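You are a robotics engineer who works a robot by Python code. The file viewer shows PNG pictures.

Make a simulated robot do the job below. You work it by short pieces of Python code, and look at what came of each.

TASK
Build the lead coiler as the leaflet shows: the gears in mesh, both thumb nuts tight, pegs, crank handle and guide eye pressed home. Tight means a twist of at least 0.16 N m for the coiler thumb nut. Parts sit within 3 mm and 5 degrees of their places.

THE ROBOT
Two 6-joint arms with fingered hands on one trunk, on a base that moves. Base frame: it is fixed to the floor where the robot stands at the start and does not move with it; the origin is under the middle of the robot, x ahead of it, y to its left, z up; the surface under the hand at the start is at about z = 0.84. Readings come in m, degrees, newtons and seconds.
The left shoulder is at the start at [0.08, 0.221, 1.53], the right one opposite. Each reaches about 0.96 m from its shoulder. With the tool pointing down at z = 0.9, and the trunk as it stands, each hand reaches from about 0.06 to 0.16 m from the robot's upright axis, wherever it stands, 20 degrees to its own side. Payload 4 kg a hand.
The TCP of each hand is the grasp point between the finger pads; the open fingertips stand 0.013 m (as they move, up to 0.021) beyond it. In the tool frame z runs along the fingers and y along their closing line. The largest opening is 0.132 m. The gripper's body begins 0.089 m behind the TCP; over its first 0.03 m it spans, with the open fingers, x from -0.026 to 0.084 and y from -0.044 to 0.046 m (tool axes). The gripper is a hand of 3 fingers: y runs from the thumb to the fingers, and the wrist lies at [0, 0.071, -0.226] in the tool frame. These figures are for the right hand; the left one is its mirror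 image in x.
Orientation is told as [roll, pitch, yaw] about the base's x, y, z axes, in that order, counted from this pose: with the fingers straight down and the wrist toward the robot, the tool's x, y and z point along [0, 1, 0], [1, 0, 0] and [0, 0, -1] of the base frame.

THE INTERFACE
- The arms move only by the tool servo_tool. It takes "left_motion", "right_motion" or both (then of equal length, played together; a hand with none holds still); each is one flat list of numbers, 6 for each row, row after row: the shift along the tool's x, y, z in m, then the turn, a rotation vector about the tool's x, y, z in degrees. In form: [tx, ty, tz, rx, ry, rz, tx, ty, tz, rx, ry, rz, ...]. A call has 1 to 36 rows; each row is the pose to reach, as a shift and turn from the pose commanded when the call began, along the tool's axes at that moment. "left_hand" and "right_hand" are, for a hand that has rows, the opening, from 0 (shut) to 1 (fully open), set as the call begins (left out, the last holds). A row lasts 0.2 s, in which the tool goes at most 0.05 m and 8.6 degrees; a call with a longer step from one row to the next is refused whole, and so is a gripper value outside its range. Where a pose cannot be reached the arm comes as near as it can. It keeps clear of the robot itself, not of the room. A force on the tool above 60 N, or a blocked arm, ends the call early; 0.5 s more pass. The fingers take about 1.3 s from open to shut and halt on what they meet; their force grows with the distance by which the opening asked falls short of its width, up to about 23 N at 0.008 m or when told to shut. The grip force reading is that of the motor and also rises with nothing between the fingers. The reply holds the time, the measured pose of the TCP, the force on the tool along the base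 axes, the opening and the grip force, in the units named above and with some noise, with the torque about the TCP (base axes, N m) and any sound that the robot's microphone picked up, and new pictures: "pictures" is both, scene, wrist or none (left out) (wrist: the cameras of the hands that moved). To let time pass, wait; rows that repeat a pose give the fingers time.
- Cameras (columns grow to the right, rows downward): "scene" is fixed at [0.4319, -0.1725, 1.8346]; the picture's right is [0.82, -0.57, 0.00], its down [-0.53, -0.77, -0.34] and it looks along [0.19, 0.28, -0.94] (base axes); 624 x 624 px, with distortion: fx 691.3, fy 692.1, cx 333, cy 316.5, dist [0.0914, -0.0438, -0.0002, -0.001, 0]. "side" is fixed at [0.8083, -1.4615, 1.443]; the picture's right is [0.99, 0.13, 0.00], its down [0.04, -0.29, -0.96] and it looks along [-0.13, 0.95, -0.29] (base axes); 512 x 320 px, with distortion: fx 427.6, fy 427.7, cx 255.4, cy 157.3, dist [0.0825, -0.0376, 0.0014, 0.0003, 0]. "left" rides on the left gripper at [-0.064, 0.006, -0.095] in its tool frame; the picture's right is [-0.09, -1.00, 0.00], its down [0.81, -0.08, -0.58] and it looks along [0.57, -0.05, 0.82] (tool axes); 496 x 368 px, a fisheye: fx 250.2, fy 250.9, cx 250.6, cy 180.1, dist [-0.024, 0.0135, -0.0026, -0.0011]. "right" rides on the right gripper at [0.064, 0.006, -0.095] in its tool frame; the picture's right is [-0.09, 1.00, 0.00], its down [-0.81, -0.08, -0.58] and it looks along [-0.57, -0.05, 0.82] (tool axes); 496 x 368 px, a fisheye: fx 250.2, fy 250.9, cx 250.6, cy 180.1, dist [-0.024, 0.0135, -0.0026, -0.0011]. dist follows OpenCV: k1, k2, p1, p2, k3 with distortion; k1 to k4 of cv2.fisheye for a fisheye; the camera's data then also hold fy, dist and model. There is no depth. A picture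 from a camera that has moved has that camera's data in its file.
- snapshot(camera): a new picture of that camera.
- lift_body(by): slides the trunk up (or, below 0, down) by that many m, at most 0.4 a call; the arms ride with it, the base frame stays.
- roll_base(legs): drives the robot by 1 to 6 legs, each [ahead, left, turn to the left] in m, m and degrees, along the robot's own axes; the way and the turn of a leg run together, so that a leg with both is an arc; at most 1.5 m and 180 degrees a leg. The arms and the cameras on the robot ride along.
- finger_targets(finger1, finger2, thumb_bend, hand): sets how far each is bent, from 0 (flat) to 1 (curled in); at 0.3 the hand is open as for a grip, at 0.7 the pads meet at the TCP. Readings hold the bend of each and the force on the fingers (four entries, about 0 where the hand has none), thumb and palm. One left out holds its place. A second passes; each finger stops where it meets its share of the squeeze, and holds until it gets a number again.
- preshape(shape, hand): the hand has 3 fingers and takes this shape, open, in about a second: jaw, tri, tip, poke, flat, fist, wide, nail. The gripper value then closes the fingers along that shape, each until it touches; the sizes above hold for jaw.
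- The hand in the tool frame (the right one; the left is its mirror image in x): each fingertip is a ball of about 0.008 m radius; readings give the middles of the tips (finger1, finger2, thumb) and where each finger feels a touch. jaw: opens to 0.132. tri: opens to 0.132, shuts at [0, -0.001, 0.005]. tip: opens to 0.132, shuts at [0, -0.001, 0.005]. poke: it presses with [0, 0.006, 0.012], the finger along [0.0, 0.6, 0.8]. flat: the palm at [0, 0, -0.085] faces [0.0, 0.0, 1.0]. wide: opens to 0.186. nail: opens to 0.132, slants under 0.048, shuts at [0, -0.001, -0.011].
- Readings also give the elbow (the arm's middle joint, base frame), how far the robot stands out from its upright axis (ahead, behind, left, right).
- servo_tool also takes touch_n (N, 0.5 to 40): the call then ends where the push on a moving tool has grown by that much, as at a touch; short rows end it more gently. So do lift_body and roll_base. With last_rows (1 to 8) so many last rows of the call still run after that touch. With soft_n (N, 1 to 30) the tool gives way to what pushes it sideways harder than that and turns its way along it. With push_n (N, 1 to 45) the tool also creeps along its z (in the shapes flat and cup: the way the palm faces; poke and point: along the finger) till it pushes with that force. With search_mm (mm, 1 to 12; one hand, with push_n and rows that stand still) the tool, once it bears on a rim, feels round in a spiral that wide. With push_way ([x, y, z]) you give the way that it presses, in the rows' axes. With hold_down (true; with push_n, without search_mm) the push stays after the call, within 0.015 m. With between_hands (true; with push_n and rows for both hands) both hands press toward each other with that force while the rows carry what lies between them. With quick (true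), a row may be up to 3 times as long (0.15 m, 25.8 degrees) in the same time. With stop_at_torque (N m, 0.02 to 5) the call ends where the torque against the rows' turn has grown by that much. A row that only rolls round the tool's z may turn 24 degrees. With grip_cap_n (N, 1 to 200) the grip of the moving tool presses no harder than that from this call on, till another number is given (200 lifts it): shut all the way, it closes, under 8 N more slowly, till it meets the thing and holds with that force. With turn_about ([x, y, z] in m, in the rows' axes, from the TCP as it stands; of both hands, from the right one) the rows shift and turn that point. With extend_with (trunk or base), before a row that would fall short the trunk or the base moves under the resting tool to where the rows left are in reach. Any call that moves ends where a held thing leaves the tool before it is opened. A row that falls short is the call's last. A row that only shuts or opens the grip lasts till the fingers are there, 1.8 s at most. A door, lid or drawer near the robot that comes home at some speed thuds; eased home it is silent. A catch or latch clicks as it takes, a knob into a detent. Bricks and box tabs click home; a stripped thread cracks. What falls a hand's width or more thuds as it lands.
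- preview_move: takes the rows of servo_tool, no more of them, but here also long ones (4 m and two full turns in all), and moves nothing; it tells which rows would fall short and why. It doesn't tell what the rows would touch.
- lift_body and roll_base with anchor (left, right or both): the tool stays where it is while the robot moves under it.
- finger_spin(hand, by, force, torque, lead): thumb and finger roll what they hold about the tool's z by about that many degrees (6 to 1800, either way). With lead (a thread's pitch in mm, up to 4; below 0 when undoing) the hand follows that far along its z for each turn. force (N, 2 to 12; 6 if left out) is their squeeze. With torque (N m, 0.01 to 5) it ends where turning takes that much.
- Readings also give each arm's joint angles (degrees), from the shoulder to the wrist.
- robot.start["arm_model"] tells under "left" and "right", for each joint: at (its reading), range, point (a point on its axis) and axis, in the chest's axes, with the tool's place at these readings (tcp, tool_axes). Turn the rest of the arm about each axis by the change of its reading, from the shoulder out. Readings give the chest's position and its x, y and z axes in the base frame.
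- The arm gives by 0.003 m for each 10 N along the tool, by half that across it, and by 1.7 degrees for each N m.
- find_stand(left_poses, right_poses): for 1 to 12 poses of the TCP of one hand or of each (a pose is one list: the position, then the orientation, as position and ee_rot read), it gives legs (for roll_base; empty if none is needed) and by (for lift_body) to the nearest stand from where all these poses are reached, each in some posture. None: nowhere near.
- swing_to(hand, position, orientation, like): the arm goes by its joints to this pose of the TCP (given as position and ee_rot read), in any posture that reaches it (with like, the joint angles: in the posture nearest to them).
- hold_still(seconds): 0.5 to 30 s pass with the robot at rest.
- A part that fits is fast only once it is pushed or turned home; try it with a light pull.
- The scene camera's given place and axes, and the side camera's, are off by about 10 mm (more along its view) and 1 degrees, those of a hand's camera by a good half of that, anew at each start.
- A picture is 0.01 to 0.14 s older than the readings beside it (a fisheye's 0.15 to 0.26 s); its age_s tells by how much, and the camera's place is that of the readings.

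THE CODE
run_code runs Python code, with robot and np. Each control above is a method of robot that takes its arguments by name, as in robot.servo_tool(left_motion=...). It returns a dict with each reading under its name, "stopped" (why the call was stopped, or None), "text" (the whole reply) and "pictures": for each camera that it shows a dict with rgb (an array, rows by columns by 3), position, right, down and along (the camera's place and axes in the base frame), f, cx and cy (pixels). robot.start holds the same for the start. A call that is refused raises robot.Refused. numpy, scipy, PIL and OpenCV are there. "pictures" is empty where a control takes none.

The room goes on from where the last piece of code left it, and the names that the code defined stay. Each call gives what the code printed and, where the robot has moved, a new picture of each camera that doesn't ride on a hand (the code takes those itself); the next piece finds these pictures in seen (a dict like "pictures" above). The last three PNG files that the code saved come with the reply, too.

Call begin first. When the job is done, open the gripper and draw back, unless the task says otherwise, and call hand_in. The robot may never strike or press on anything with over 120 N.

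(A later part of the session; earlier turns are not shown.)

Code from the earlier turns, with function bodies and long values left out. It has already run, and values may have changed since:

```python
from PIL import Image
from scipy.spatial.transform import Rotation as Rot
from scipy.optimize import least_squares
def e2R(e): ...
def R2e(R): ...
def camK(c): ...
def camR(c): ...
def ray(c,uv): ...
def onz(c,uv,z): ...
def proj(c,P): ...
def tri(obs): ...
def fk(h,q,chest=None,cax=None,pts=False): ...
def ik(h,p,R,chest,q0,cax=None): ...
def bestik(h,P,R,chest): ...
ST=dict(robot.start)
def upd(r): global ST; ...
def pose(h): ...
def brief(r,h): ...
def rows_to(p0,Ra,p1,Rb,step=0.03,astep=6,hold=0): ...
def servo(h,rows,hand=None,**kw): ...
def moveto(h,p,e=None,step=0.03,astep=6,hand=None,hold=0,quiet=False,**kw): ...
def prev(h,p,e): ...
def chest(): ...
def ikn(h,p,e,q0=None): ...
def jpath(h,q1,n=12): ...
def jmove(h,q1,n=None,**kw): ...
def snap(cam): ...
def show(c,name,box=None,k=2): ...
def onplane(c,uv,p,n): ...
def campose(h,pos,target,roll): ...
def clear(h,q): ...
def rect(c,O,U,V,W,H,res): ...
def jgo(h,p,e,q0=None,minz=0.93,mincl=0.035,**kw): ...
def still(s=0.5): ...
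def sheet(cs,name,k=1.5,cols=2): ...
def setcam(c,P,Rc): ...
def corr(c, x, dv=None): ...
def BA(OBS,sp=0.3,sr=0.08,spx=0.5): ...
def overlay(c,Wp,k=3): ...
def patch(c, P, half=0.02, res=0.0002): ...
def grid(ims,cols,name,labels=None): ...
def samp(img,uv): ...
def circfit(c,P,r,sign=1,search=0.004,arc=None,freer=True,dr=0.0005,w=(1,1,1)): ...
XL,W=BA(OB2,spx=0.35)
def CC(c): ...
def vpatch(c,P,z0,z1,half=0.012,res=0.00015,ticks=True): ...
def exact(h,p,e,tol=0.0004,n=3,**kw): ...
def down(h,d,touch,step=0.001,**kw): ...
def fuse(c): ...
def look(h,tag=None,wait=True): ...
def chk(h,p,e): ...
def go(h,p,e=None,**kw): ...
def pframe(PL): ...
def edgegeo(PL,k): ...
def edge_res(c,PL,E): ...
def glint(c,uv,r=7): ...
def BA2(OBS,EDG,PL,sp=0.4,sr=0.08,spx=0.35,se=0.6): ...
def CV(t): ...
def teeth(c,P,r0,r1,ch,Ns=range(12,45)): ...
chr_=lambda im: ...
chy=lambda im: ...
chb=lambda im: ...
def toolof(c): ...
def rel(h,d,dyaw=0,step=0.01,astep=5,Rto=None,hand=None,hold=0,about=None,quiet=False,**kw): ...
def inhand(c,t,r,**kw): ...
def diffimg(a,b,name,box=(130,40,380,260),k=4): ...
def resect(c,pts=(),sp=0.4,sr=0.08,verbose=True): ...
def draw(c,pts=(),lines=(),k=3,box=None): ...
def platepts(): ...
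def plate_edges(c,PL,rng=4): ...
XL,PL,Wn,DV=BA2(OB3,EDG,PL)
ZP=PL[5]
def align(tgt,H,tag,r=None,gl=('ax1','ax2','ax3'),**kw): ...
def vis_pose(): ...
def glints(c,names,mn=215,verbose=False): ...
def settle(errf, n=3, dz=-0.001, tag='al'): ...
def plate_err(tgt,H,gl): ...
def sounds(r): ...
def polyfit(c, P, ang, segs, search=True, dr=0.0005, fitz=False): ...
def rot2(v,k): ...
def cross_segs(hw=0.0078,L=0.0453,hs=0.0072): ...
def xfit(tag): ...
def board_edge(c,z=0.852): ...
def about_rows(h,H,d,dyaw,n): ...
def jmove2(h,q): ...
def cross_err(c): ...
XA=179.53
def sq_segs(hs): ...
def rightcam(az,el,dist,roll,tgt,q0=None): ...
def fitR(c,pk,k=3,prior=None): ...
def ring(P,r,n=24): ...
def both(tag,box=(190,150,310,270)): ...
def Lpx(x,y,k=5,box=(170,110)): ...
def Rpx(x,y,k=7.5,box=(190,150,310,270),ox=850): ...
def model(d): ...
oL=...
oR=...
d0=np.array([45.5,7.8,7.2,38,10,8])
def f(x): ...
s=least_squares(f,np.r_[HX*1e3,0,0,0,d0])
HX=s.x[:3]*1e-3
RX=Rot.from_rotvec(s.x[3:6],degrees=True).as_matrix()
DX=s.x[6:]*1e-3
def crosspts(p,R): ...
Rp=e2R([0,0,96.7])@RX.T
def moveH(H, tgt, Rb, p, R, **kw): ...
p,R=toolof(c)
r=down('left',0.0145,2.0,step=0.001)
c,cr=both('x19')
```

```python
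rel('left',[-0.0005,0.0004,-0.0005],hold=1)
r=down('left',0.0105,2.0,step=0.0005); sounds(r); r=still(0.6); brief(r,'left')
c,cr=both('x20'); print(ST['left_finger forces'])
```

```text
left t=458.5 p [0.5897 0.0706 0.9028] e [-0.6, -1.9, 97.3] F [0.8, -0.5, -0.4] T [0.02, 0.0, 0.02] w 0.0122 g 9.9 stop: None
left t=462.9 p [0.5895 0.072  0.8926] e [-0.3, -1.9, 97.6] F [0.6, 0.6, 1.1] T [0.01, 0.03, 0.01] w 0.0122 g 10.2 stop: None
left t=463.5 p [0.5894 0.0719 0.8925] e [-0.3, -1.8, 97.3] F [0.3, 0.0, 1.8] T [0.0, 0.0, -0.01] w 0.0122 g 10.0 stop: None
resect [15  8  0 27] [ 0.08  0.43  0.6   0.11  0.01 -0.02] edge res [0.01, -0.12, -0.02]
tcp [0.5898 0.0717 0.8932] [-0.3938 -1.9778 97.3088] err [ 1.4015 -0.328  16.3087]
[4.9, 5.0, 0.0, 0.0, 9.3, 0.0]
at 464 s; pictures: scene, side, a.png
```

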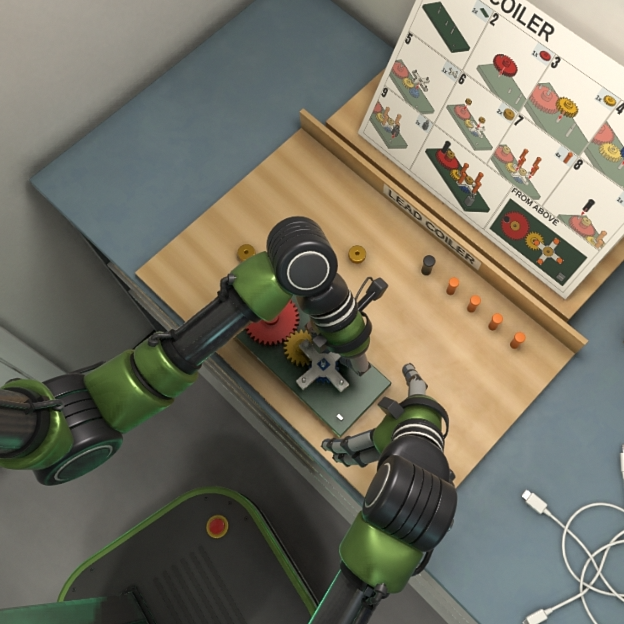

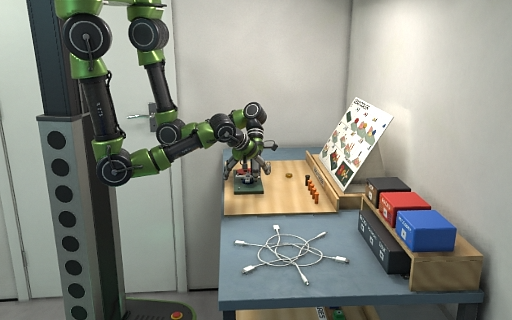

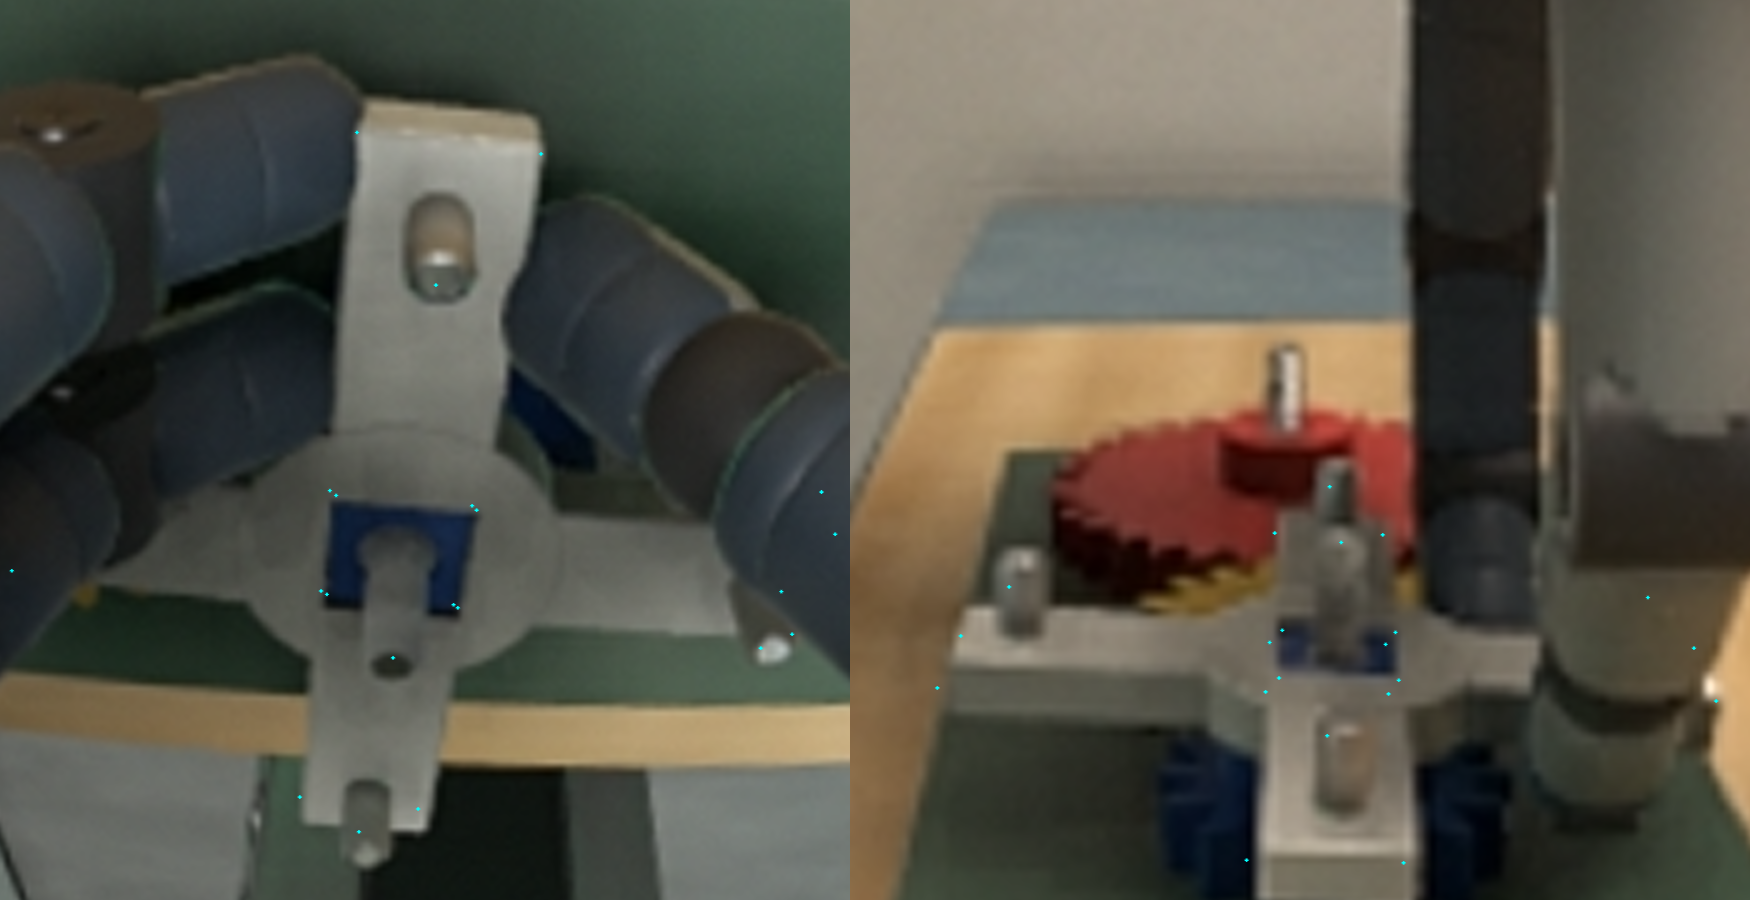

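```python
rel('left',[0.0005,0,0.002],step=0.001,hold=2)
r=servo('left',[0.]*24,hand=0.22); brief(r,'left'); sounds(r)
rel('left',[0,0,0.035],step=0.005)
c=CC(look('left','x21')); c=resect(c,glints(c,['ax1'])); cr=CC(look('right','x21r',wait=False))
def seatedpts(ang,z):
    Rc=e2R([0,0,ang+90]); return [np.r_[W['ax3'][:2],z]+Rc@np.array(v) for v in model(DX).values()]
P=seatedpts(6.9,0.893)+[W['ax3']]
a=draw(c,P,k=5,box=(170,70,340,250)); b=draw(cr,P,k=7.5,box=(190,120,310,240))[::-1,::-1]
Image.fromarray(np.concatenate([a,b],1)).save('a.png')
```

```text
left t=465.1 p [0.5902 0.0715 0.8938] e [-0.3, -1.8, 97.3] F [-0.2, -0.5, -0.7] T [-0.01, -0.04, -0.03] w 0.0122 g 10.1 stop: None
left t=466.9 p [0.5903 0.0716 0.894 ] e [-0.3, -1.8, 97.3] F [-0.7, -0.3, 0.3] T [-0.02, -0.01, 0.02] w 0.0292 g 0.0 stop: None
left t=469.1 p [0.5906 0.0716 0.9294] e [-0.4, -1.8, 97.3] F [-0.8, 0.4, 1.1] T [0.0, 0.05, 0.02] w 0.0292 g 0.0 stop: None
resect [17  8  0 23] [ 0.05  0.26 -0.3   0.06 -0.02  0.01] edge res [-0.01, 0.01, 0.01]
at 470 s; pictures: scene, side, a.png
```

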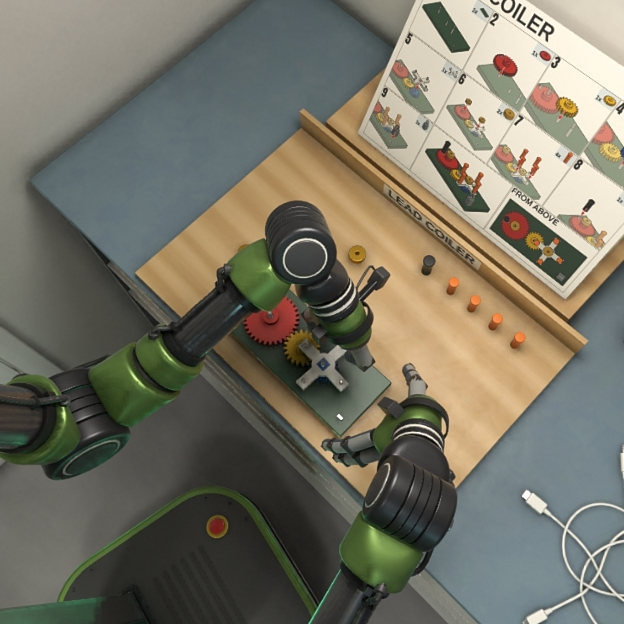

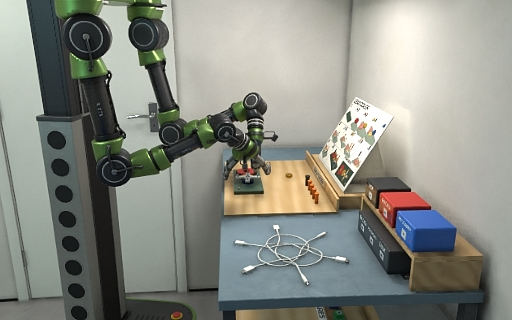

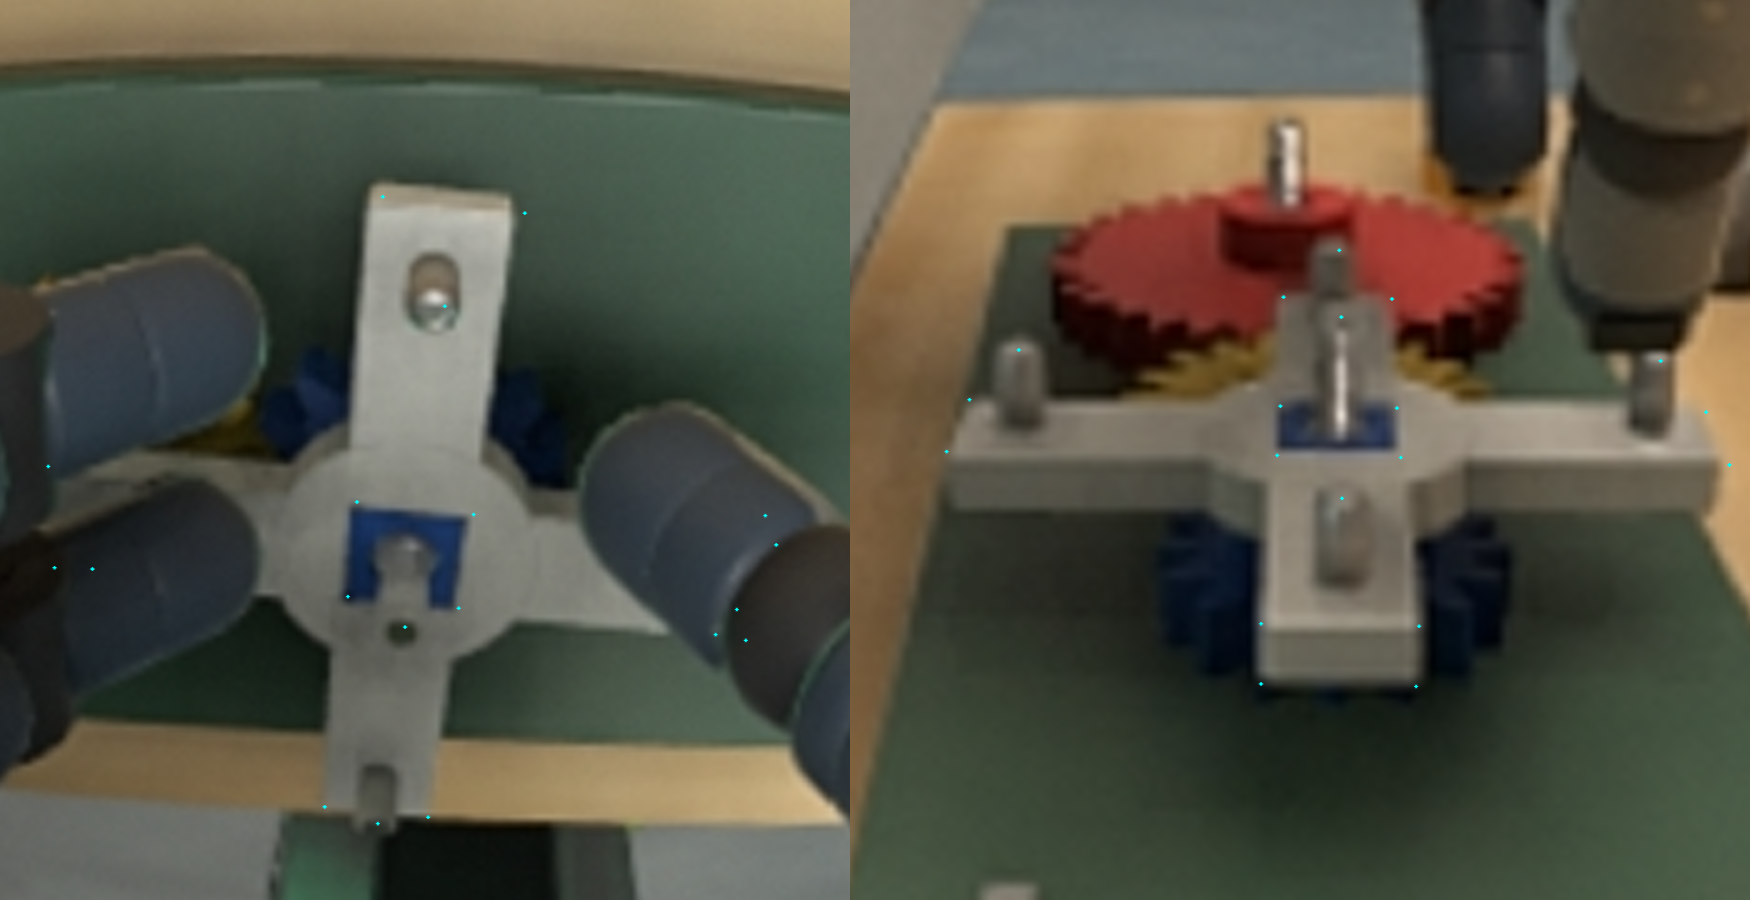

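```python
cst,cax=chest()
def yawrange(P,dz,y0,q0):
    out=[]
    for sgn in(-1,1):
        q=np.array(q0,float); y=y0
        while abs(y-y0)<200:
            q2,e=ik('left',np.array(P),e2R([0,0,y]),cst+[0,0,dz],q,cax)
            if e>0.5 or abs(q2[5])>113 or abs(q2[6])>170 or q2[3]<14: break
            q=q2; y+=sgn*5
        out.append(y-sgn*5)
    return out
for dz in(0,0.06,0.12,0.17):
    print(dz,[(n,yawrange(np.r_[W[n][:2],z],dz,125,[0,0,0,100,35,-80,130]),yawrange(np.r_[W[n][:2],z],dz,-130,[0,0,0,100,-35,-80,-130])) for n,z in(('ax1',0.91),('ax3',0.915),('nutA',0.866),('nutB',0.866))])
```

```text
0 [('ax1', [100, 175], [-165, -90]), ('ax3', [85, 160], [-180, -105]), ('nutA', [105, 190], [-150, -60]), ('nutB', [70, 175], [-165, -60])]
0.06 [('ax1', [90, 175], [-165, -75]), ('ax3', [70, 160], [-180, -95]), ('nutA', [90, 190], [-150, -45]), ('nutB', [-70, 175], [-165, 65])]
0.12 [('ax1', [75, 175], [-165, -65]), ('ax3', [55, 160], [-180, -80]), ('nutA', [65, 195], [-150, -25]), ('nutB', [70, 175], [-165, -60])]
0.17 [('ax1', [55, 175], [-165, -45]), ('ax3', [40, 160], [-185, -60]), ('nutA', [-70, 195], [-150, 65]), ('nutB', [105, 180], [-165, -95])]
at 470 s; pictures: none, as the robot has not moved
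```

```python
go('left',(0.585,0.15,0.96),[0,0,120])
r=upd(robot.preshape(shape='tip',hand='left'))
Rg=e2R([0,0,172])
go('left',np.r_[W['nutA'][:2],0.95],Rg,hand=0.29)
go('left',np.r_[W['nutA'][:2]-(Rg@[0,0.002,0])[:2],0.889],Rg,step=0.012)
def nutfit(c,P):
    Q,rr,sc=circfit(c,P,0.0133,sign=0,search=0.003,arc=100,freer=False,dr=0.0006); Q2,r2,s2=circfit(c,Q,0.0033,sign=0,search=0.001,dr=0.0005)
    return Q,Q2,r2
def nut_err(n):
    def f(c):
        Q,Q2,r2=nutfit(c,W[n]); p,R=toolof(c); print('  tcp',p,'outer-hole',((Q-Q2)*1000).round(2),round(r2,2),end=''); return c,Q2-(p+R@[0,0.002,0])
    return f
c=settle(nut_err('nutA'),n=2,dz=-0.003); show(c,'l.png',k=3)
```

```text
left t=470.9 p [0.585  0.1496 0.9603] e [-0.2, 0.2, 119.7] F [0.4, -0.1, 0.3] T [0.02, -0.01, 0.01] w 0.0294 g 0.0 stop: None
left t=474.3 p [0.5664 0.2947 0.9503] e [0.1, 0.0, 171.9] F [-0.3, 0.6, -0.3] T [-0.01, 0.02, -0.02] w 0.0378 g 0.0 stop: None
left t=476.0 p [0.5688 0.2961 0.8889] e [-0.2, -0.2, 172.1] F [0.7, -0.7, 0.4] T [0.03, -0.01, -0.01] w 0.0378 g 0.0 stop: None
  tcp [0.5696 0.2953 0.8888] outer-hole [-0.15  0.59  0.  ] 3.61  err mm [ -0.02  -1.06 -22.97]
  tcp [0.5693 0.2953 0.8862] outer-hole [-0.07  0.52  0.  ] 3.64  err mm [  0.26   0.02 -20.28]
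at 478 s; pictures: scene, side, l.png
```

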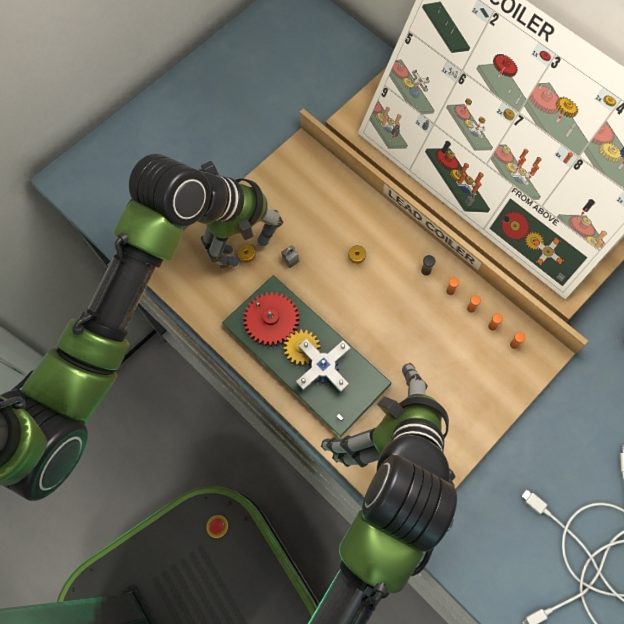

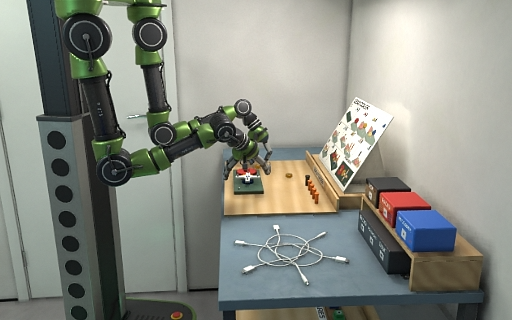

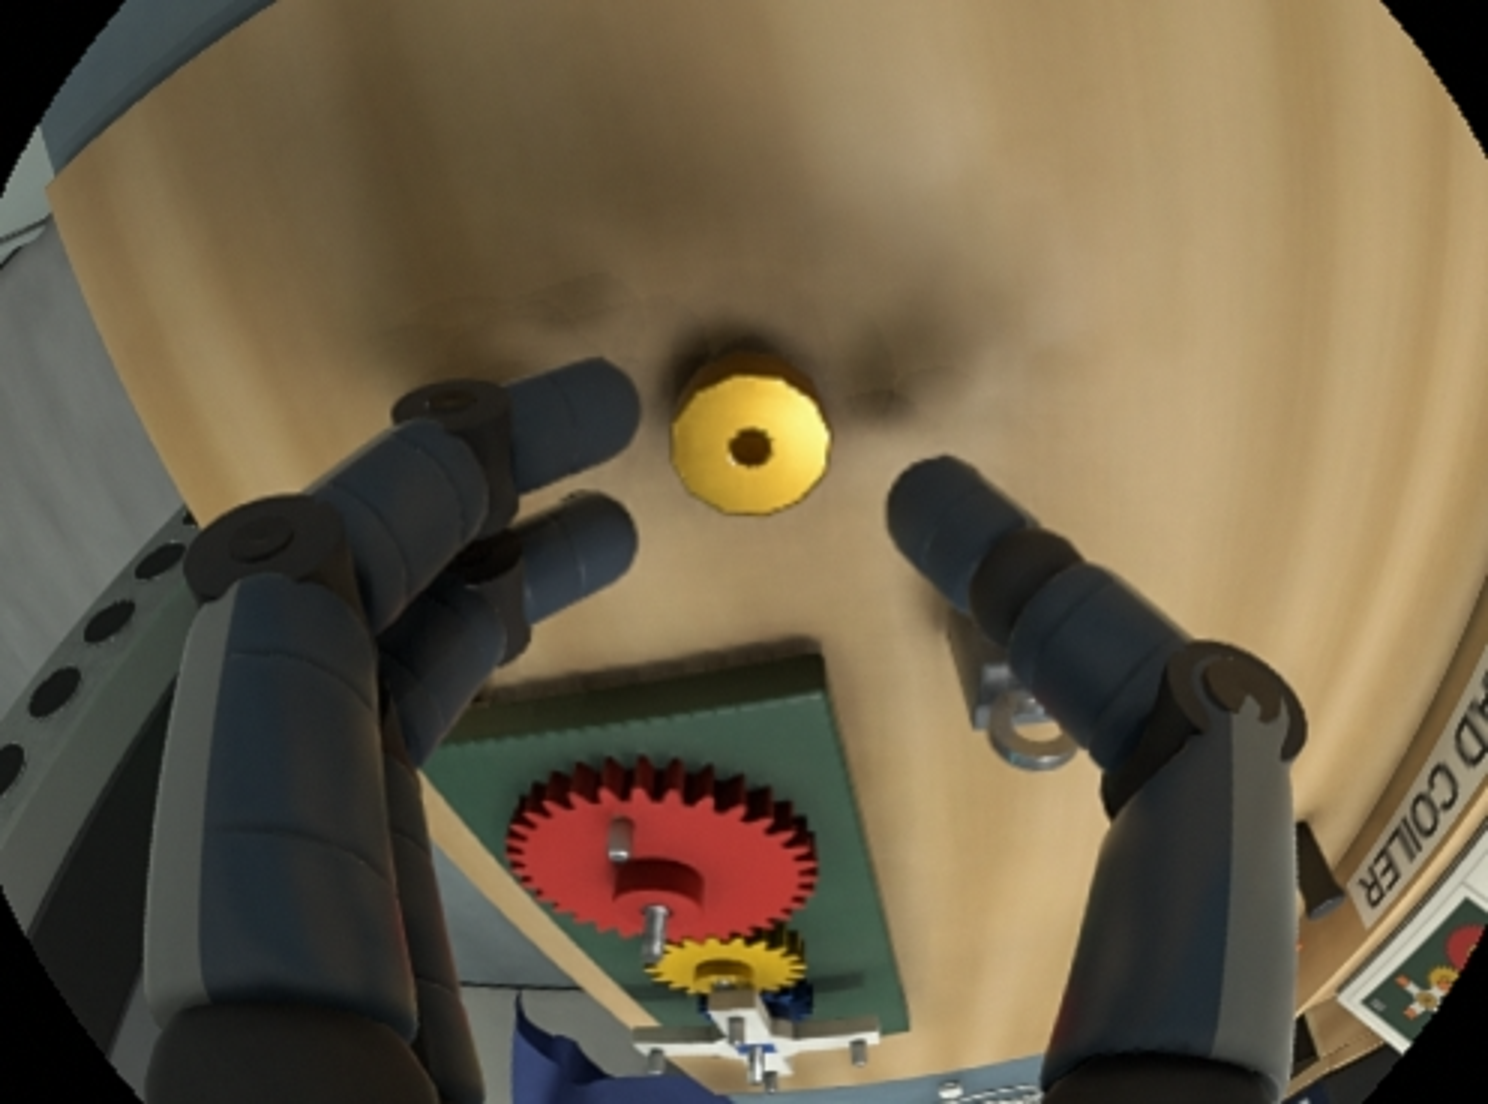

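```python
rel('left',[0,0,-0.012],step=0.004)
r=down('left',0.009,2.0,step=0.0006)
r=servo('left',[0.]*24,push_n=2); 
r=servo('left',[0.]*42,hand=0.0,grip_cap_n=10); brief(r,'left'); print(r['left_finger forces'],r['left_fingertips'],r.get('left_touch'))
cb=CC(look('left','n1')); Q,Q2,r2=nutfit(cb,W['nutA']); p,R=toolof(cb); HN=R.T@(Q2-p); print(p,HN*1000,R.T@(Q-p)*1000,r2)
rel('left',[0,0,0.012],step=0.003); rel('left',[0,0,0.06],step=0.012)
c=CC(look('left','n2')); p,R=toolof(c); Q,Q2,r2=nutfit(c,p+R@HN); print(R.T@(Q2-p)*1000,R.T@(Q-p)*1000,r2,ST['left_finger forces'],ST.get('left_touch'))
diffimg(cb,c,'d.png',box=(190,110,320,220),k=7)
```

```text
left t=479.3 p [0.5693 0.2938 0.8699] e [-0.2, -0.2, 172.1] F [0.3, 0.2, 0.2] T [-0.01, 0.02, 0.0] w 0.0378 g 0.0 stop: None
left t=482.0 p [0.571  0.2946 0.8666] e [-0.2, -0.2, 172.1] F [0.0, 0.3, 0.6] T [0.02, 0.01, 0.02] w 0.0381 g 0.1 stop: stopped in row 11 (left hand): the force on the tool changed by as much as was asked; the commanded pose now lies on the row's line, as far along as the tool got
left t=484.5 p [0.5699 0.2944 0.8665] e [-0.2, -0.2, 172.1] F [-0.5, 1.7, 1.7] T [0.0, 0.0, 0.02] w 0.02 g 10.0 stop: None
[5.6, 5.5, 0.2, 0.1, 9.4, 0.0] [[-0.0117, 0.0179, 0.0055], [0.0124, 0.0181, 0.0055], [0.0002, -0.0179, 0.0033]] [[-0.0102, 0.013, 0.0073], [0.0104, 0.0132, 0.0069], [0.0005, -0.0121, 0.0043]]
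[0.5701 0.2945 0.8669] [0.2592 1.962  1.0739] [1.155  2.0238 1.0724] 3.584505419821726
left t=486.7 p [0.5705 0.2963 0.877 ] e [-0.2, -0.1, 172.1] F [-1.0, -0.2, -0.3] T [0.02, -0.01, -0.01] w 0.02 g 10.4 stop: None
left t=488.3 p [0.5701 0.2945 0.9387] e [-0.2, -0.1, 172.1] F [0.2, -0.3, -1.2] T [-0.03, -0.01, 0.01] w 0.02 g 9.9 stop: None
[0.2796 1.9342 1.0739] [0.2841 2.2416 1.0743] 3.5479028949053824 [4.5, 4.7, 0.0, 0.0, 9.0, 0.0] [[-0.0092, 0.0118, 0.0047], [0.0096, 0.0126, 0.0043], [-0.0007, -0.012, 0.0045]]
at 489 s; pictures: scene, side, d.png
```

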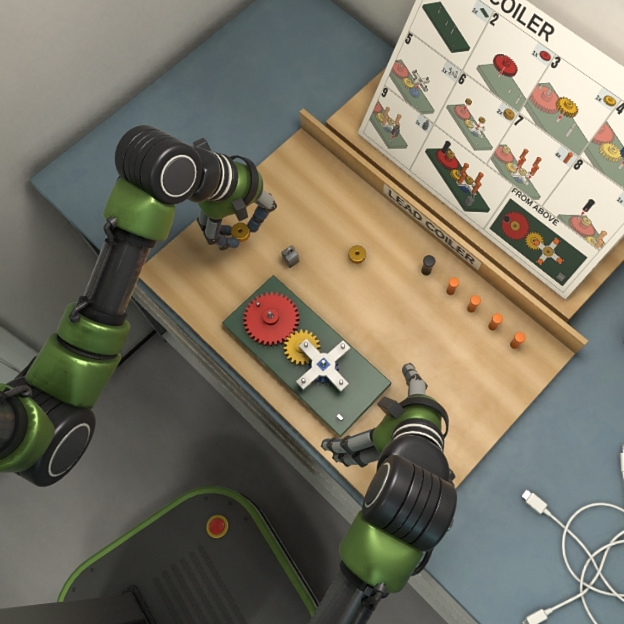

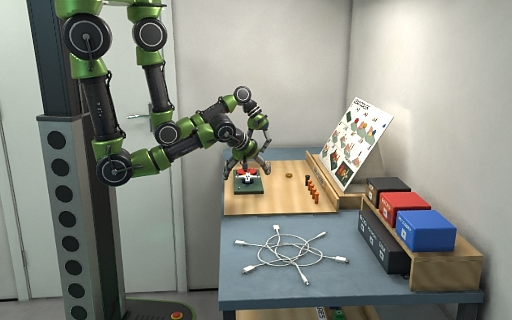

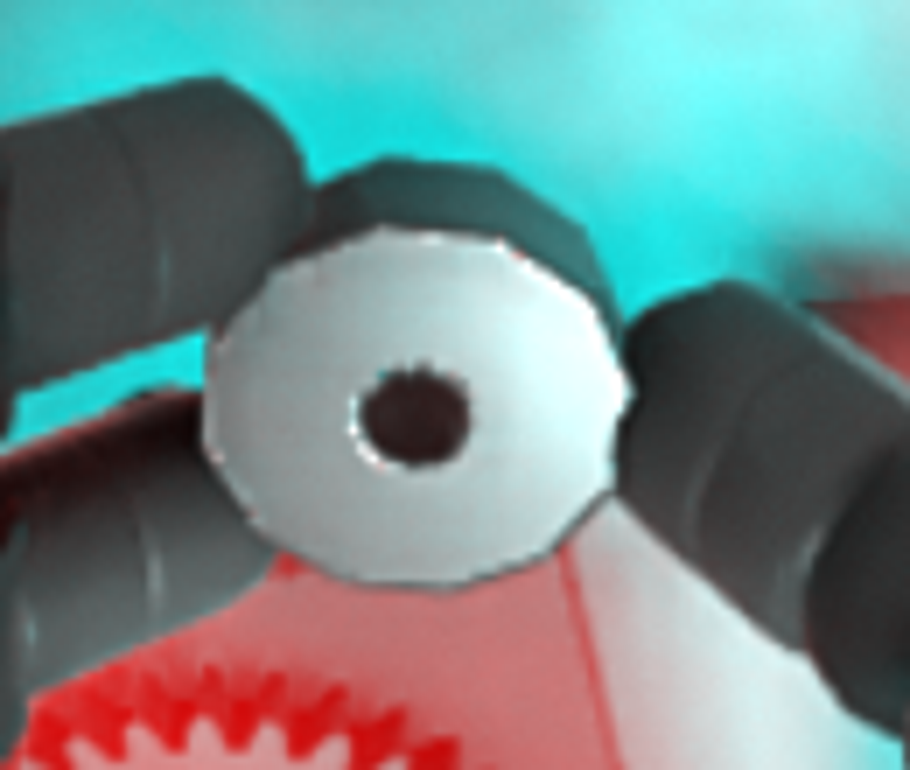

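```python
HN=np.array([0.0002,0.002,0.001]); Rp=e2R([0,0,170])
go('left',np.r_[W['ax1'][:2]-(Rp@HN)[:2],0.95],Rp,step=0.015)
c=CC(look('left','n3')); g=glints(c,['ax1','ax2','ax3']); print(len(g)); c2=resect(c)
for P,uv in g: print((onz(c2,uv,P[2])-P)*1000)
print(teeth(c2,np.r_[W['ax1'][:2],ZP+0.010],0.038,0.042,chr_))
show(draw(c2,platepts()+ring(W['ax1'],0.003,8)),'l.png',k=1)
```

```text
left t=491.4 p [0.541  0.1756 0.9483] e [0.2, -0.1, 170.1] F [0.1, -0.1, -0.5] T [0.0, 0.0, -0.01] w 0.02 g 9.5 stop: None
1
resect [21  0  0 29] [ 0.3   0.15 -0.28  0.06 -0.04  0.03] edge res [-0.03, 0.02]
[ 1.4416 -2.4188  0.    ]
(32, np.float64(10.26), np.float64(9.4))
at 492 s; pictures: scene, side, l.png
```

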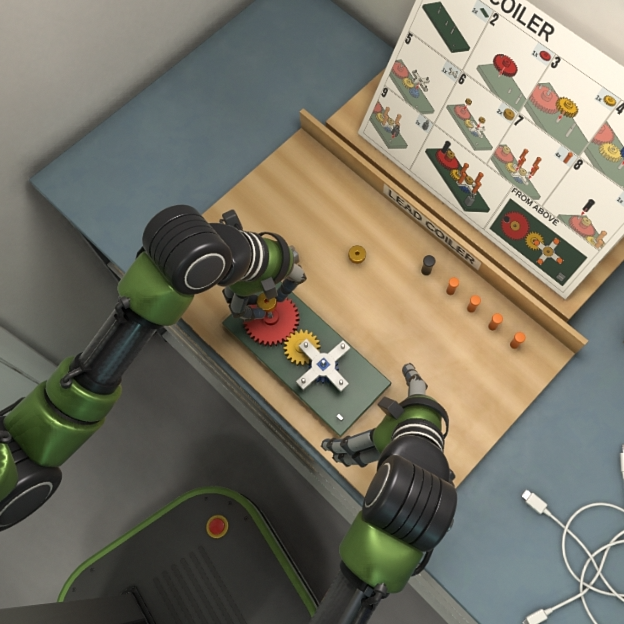

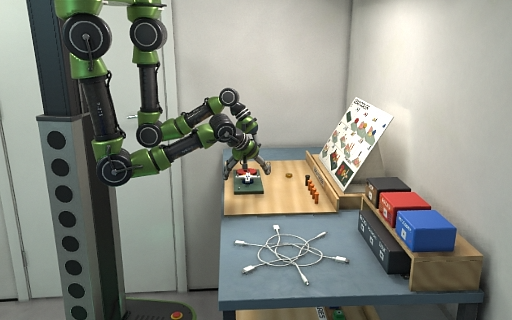

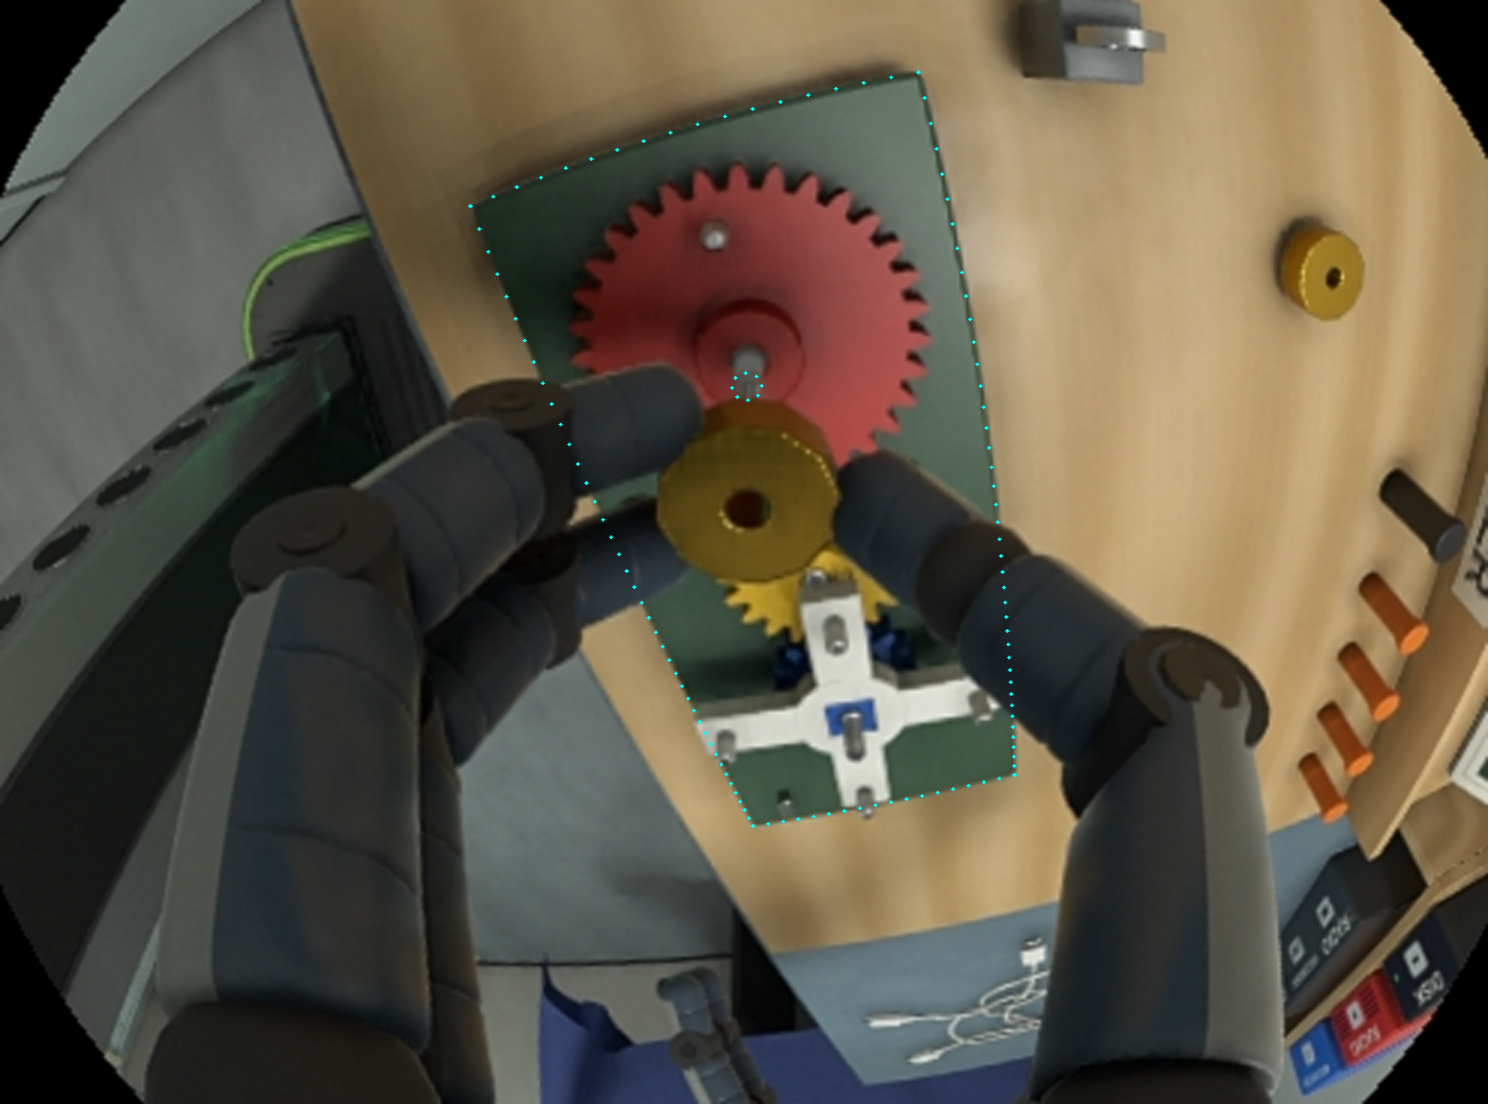

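```python
rel('left',[0,0,0.923-pose('left')[0][2]],step=0.005,Rto=Rp)
c=settle(plate_err(W['ax1'],HN,[]),n=3,dz=-0.0012)
cr=CC(look('right','n4r',wait=False))
def rshow(cr,ctr,pts=(),half=30,k=12):
    uv=proj(cr,ctr); x,y=int(uv[0]),int(uv[1]); return draw(cr,pts,k=k,box=(x-half,y-half,x+half,y+half))[::-1,::-1]
a=rshow(cr,W['ax1'],[W['ax1']])
r=down('left',0.014,2.5,step=0.0005); sounds(r); r=still(0.6); brief(r,'left')
c=CC(look('left','n5')); cr=CC(look('right','n5r',wait=False)); b=rshow(cr,W['ax1'],[W['ax1']])
Image.fromarray(np.concatenate([a,b],1)).save('a.png'); show(c,'l.png',(170,90,340,240),k=6)
```

```text
left t=493.7 p [0.5402 0.1753 0.9231] e [0.1, -0.1, 170.1] F [0.8, -1.1, -1.2] T [0.01, 0.01, 0.01] w 0.02 g 10.0 stop: None
  tcp [0.5405 0.1756 0.9228] [  0.06  -0.06 170.14] 0  err mm [ -0.34   0.03 -20.56]
  tcp [0.5402 0.1762 0.9223] [  0.05  -0.09 170.13] 0  err mm [ -0.07  -0.64 -20.11]
  tcp [0.5396 0.1751 0.9208] [  0.03  -0.09 170.17] 0  err mm [  0.55   0.53 -18.56]
left t=503.2 p [0.5398 0.175  0.9052] e [0.1, -0.1, 170.2] F [-1.7, 0.3, -0.4] T [0.0, -0.03, 0.0] w 0.0204 g 9.6 stop: stopped in row 28 (left hand): the force on the tool changed by as much as was asked; the commanded pose now lies on the row's line, as far along as the tool got
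left t=503.8 p [0.5398 0.175  0.9052] e [0.1, -0.1, 170.1] F [-1.7, 1.0, -0.5] T [0.07, -0.02, -0.05] w 0.0204 g 9.7 stop: None
at 504 s; pictures: scene, side, a.png, l.png
```

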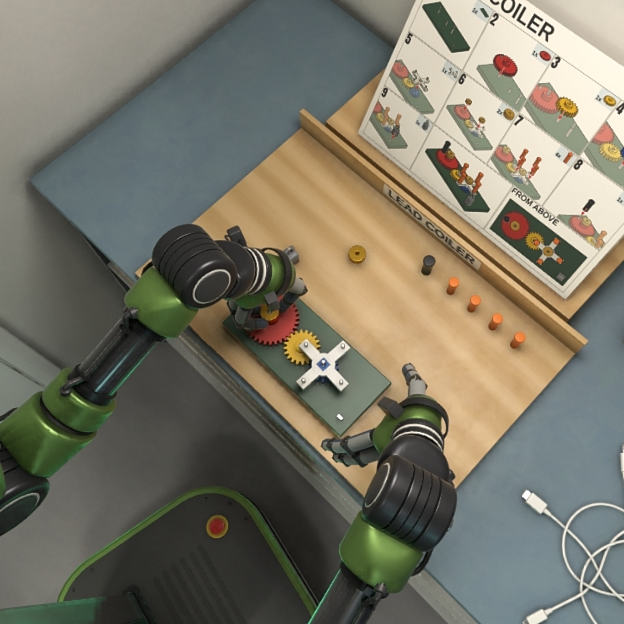

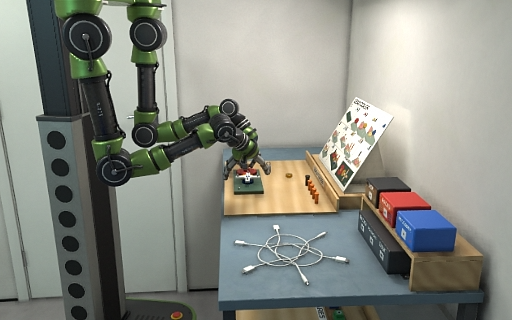

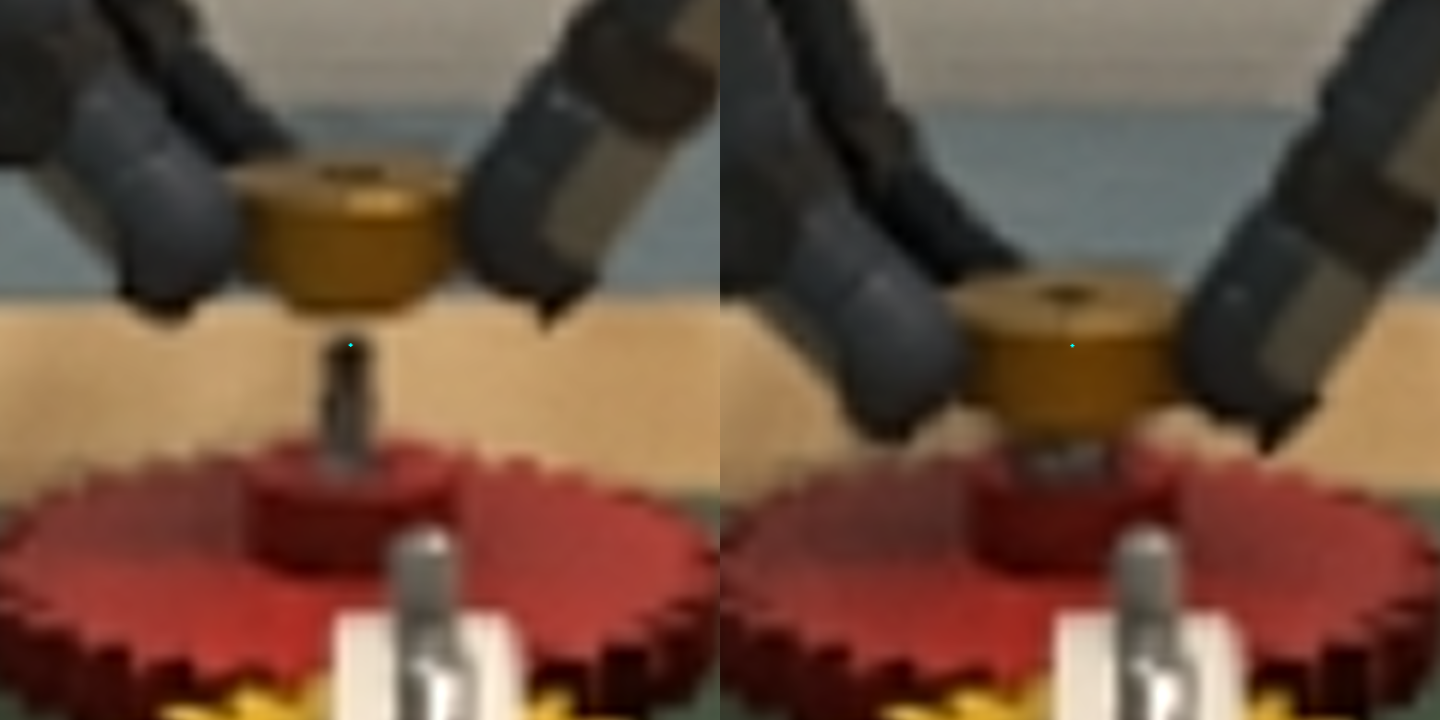

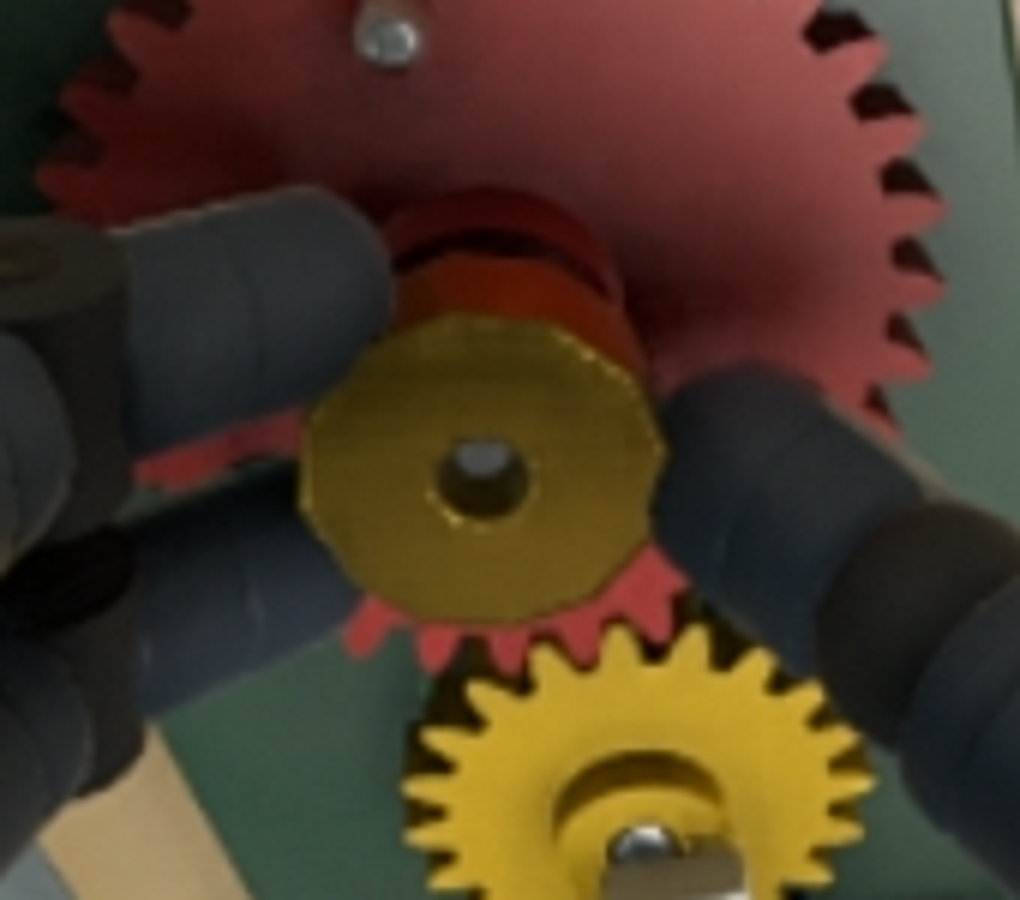

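```python
rel('left',[-0.0003,0.0002,0],hold=1)
r=servo('left',[0.]*60,push_n=2.5); brief(r,'left'); sounds(r)
c,err=align(W['ax1'],HN,'n6',gl=[])
def turn(deg,n,H=HN,dz=0,**kw):
    rows=np.concatenate([[0,0,dz*(i+1)/n,0,0,deg*(i+1)/n] for i in range(n)])
    r=servo('left',[float(x) for x in rows],turn_about=[float(H[0]),float(H[1]),0.],**kw); brief(r,'left'); sounds(r); return r
r=turn(60,15,push_n=2.5,stop_at_torque=0.15)
print(r['text'].split('\n')[-1])
c,err=align(W['ax1'],HN,'n7',gl=[]); cr=CC(look('right','n7r',wait=False)); b=rshow(cr,W['ax1'],[W['ax1']]); Image.fromarray(b).save('a.png'); show(c,'l.png',(170,90,340,240),k=6)
```

```text
left t=504.7 p [0.5398 0.1752 0.9052] e [0.1, -0.1, 170.1] F [-1.6, 0.1, -1.4] T [0.04, -0.01, 0.01] w 0.0204 g 9.8 stop: None
left t=506.9 p [0.54   0.1752 0.9051] e [0.1, 0.0, 170.2] F [-1.2, -0.3, 2.3] T [-0.01, 0.04, -0.02] w 0.0193 g 9.5 stop: None
resect [16  0  0 22] [-0.   -0.15  0.33 -0.05 -0.01  0.02] edge res [0.05, 0.02]
tcp [0.5398 0.1755 0.9062] [  0.1219  -0.0178 170.1206] err mm [ 0.3752  0.1079 -4.0089]
left t=511.0 p [0.5389 0.1731 0.9071] e [-0.2, -0.3, 110.1] F [-1.5, 0.5, 2.1] T [-0.01, 0.02, 0.04] w 0.0189 g 9.8 stop: None
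chest axes: [[1.0, -0.0011, -0.0014], [0.0011, 1.0, -0.0004], [0.0014, 0.0004, 1.0]]
resect [16  0  0 15] [-0.28  0.19 -0.18  0.05  0.03 -0.04] edge res [-0.04, 0.02]
tcp [0.5387 0.1739 0.9068] [ -0.0472  -0.348  110.0117] err mm [ 0.2718  0.0564 -4.567 ]
at 512 s; pictures: scene, side, a.png, l.png
```

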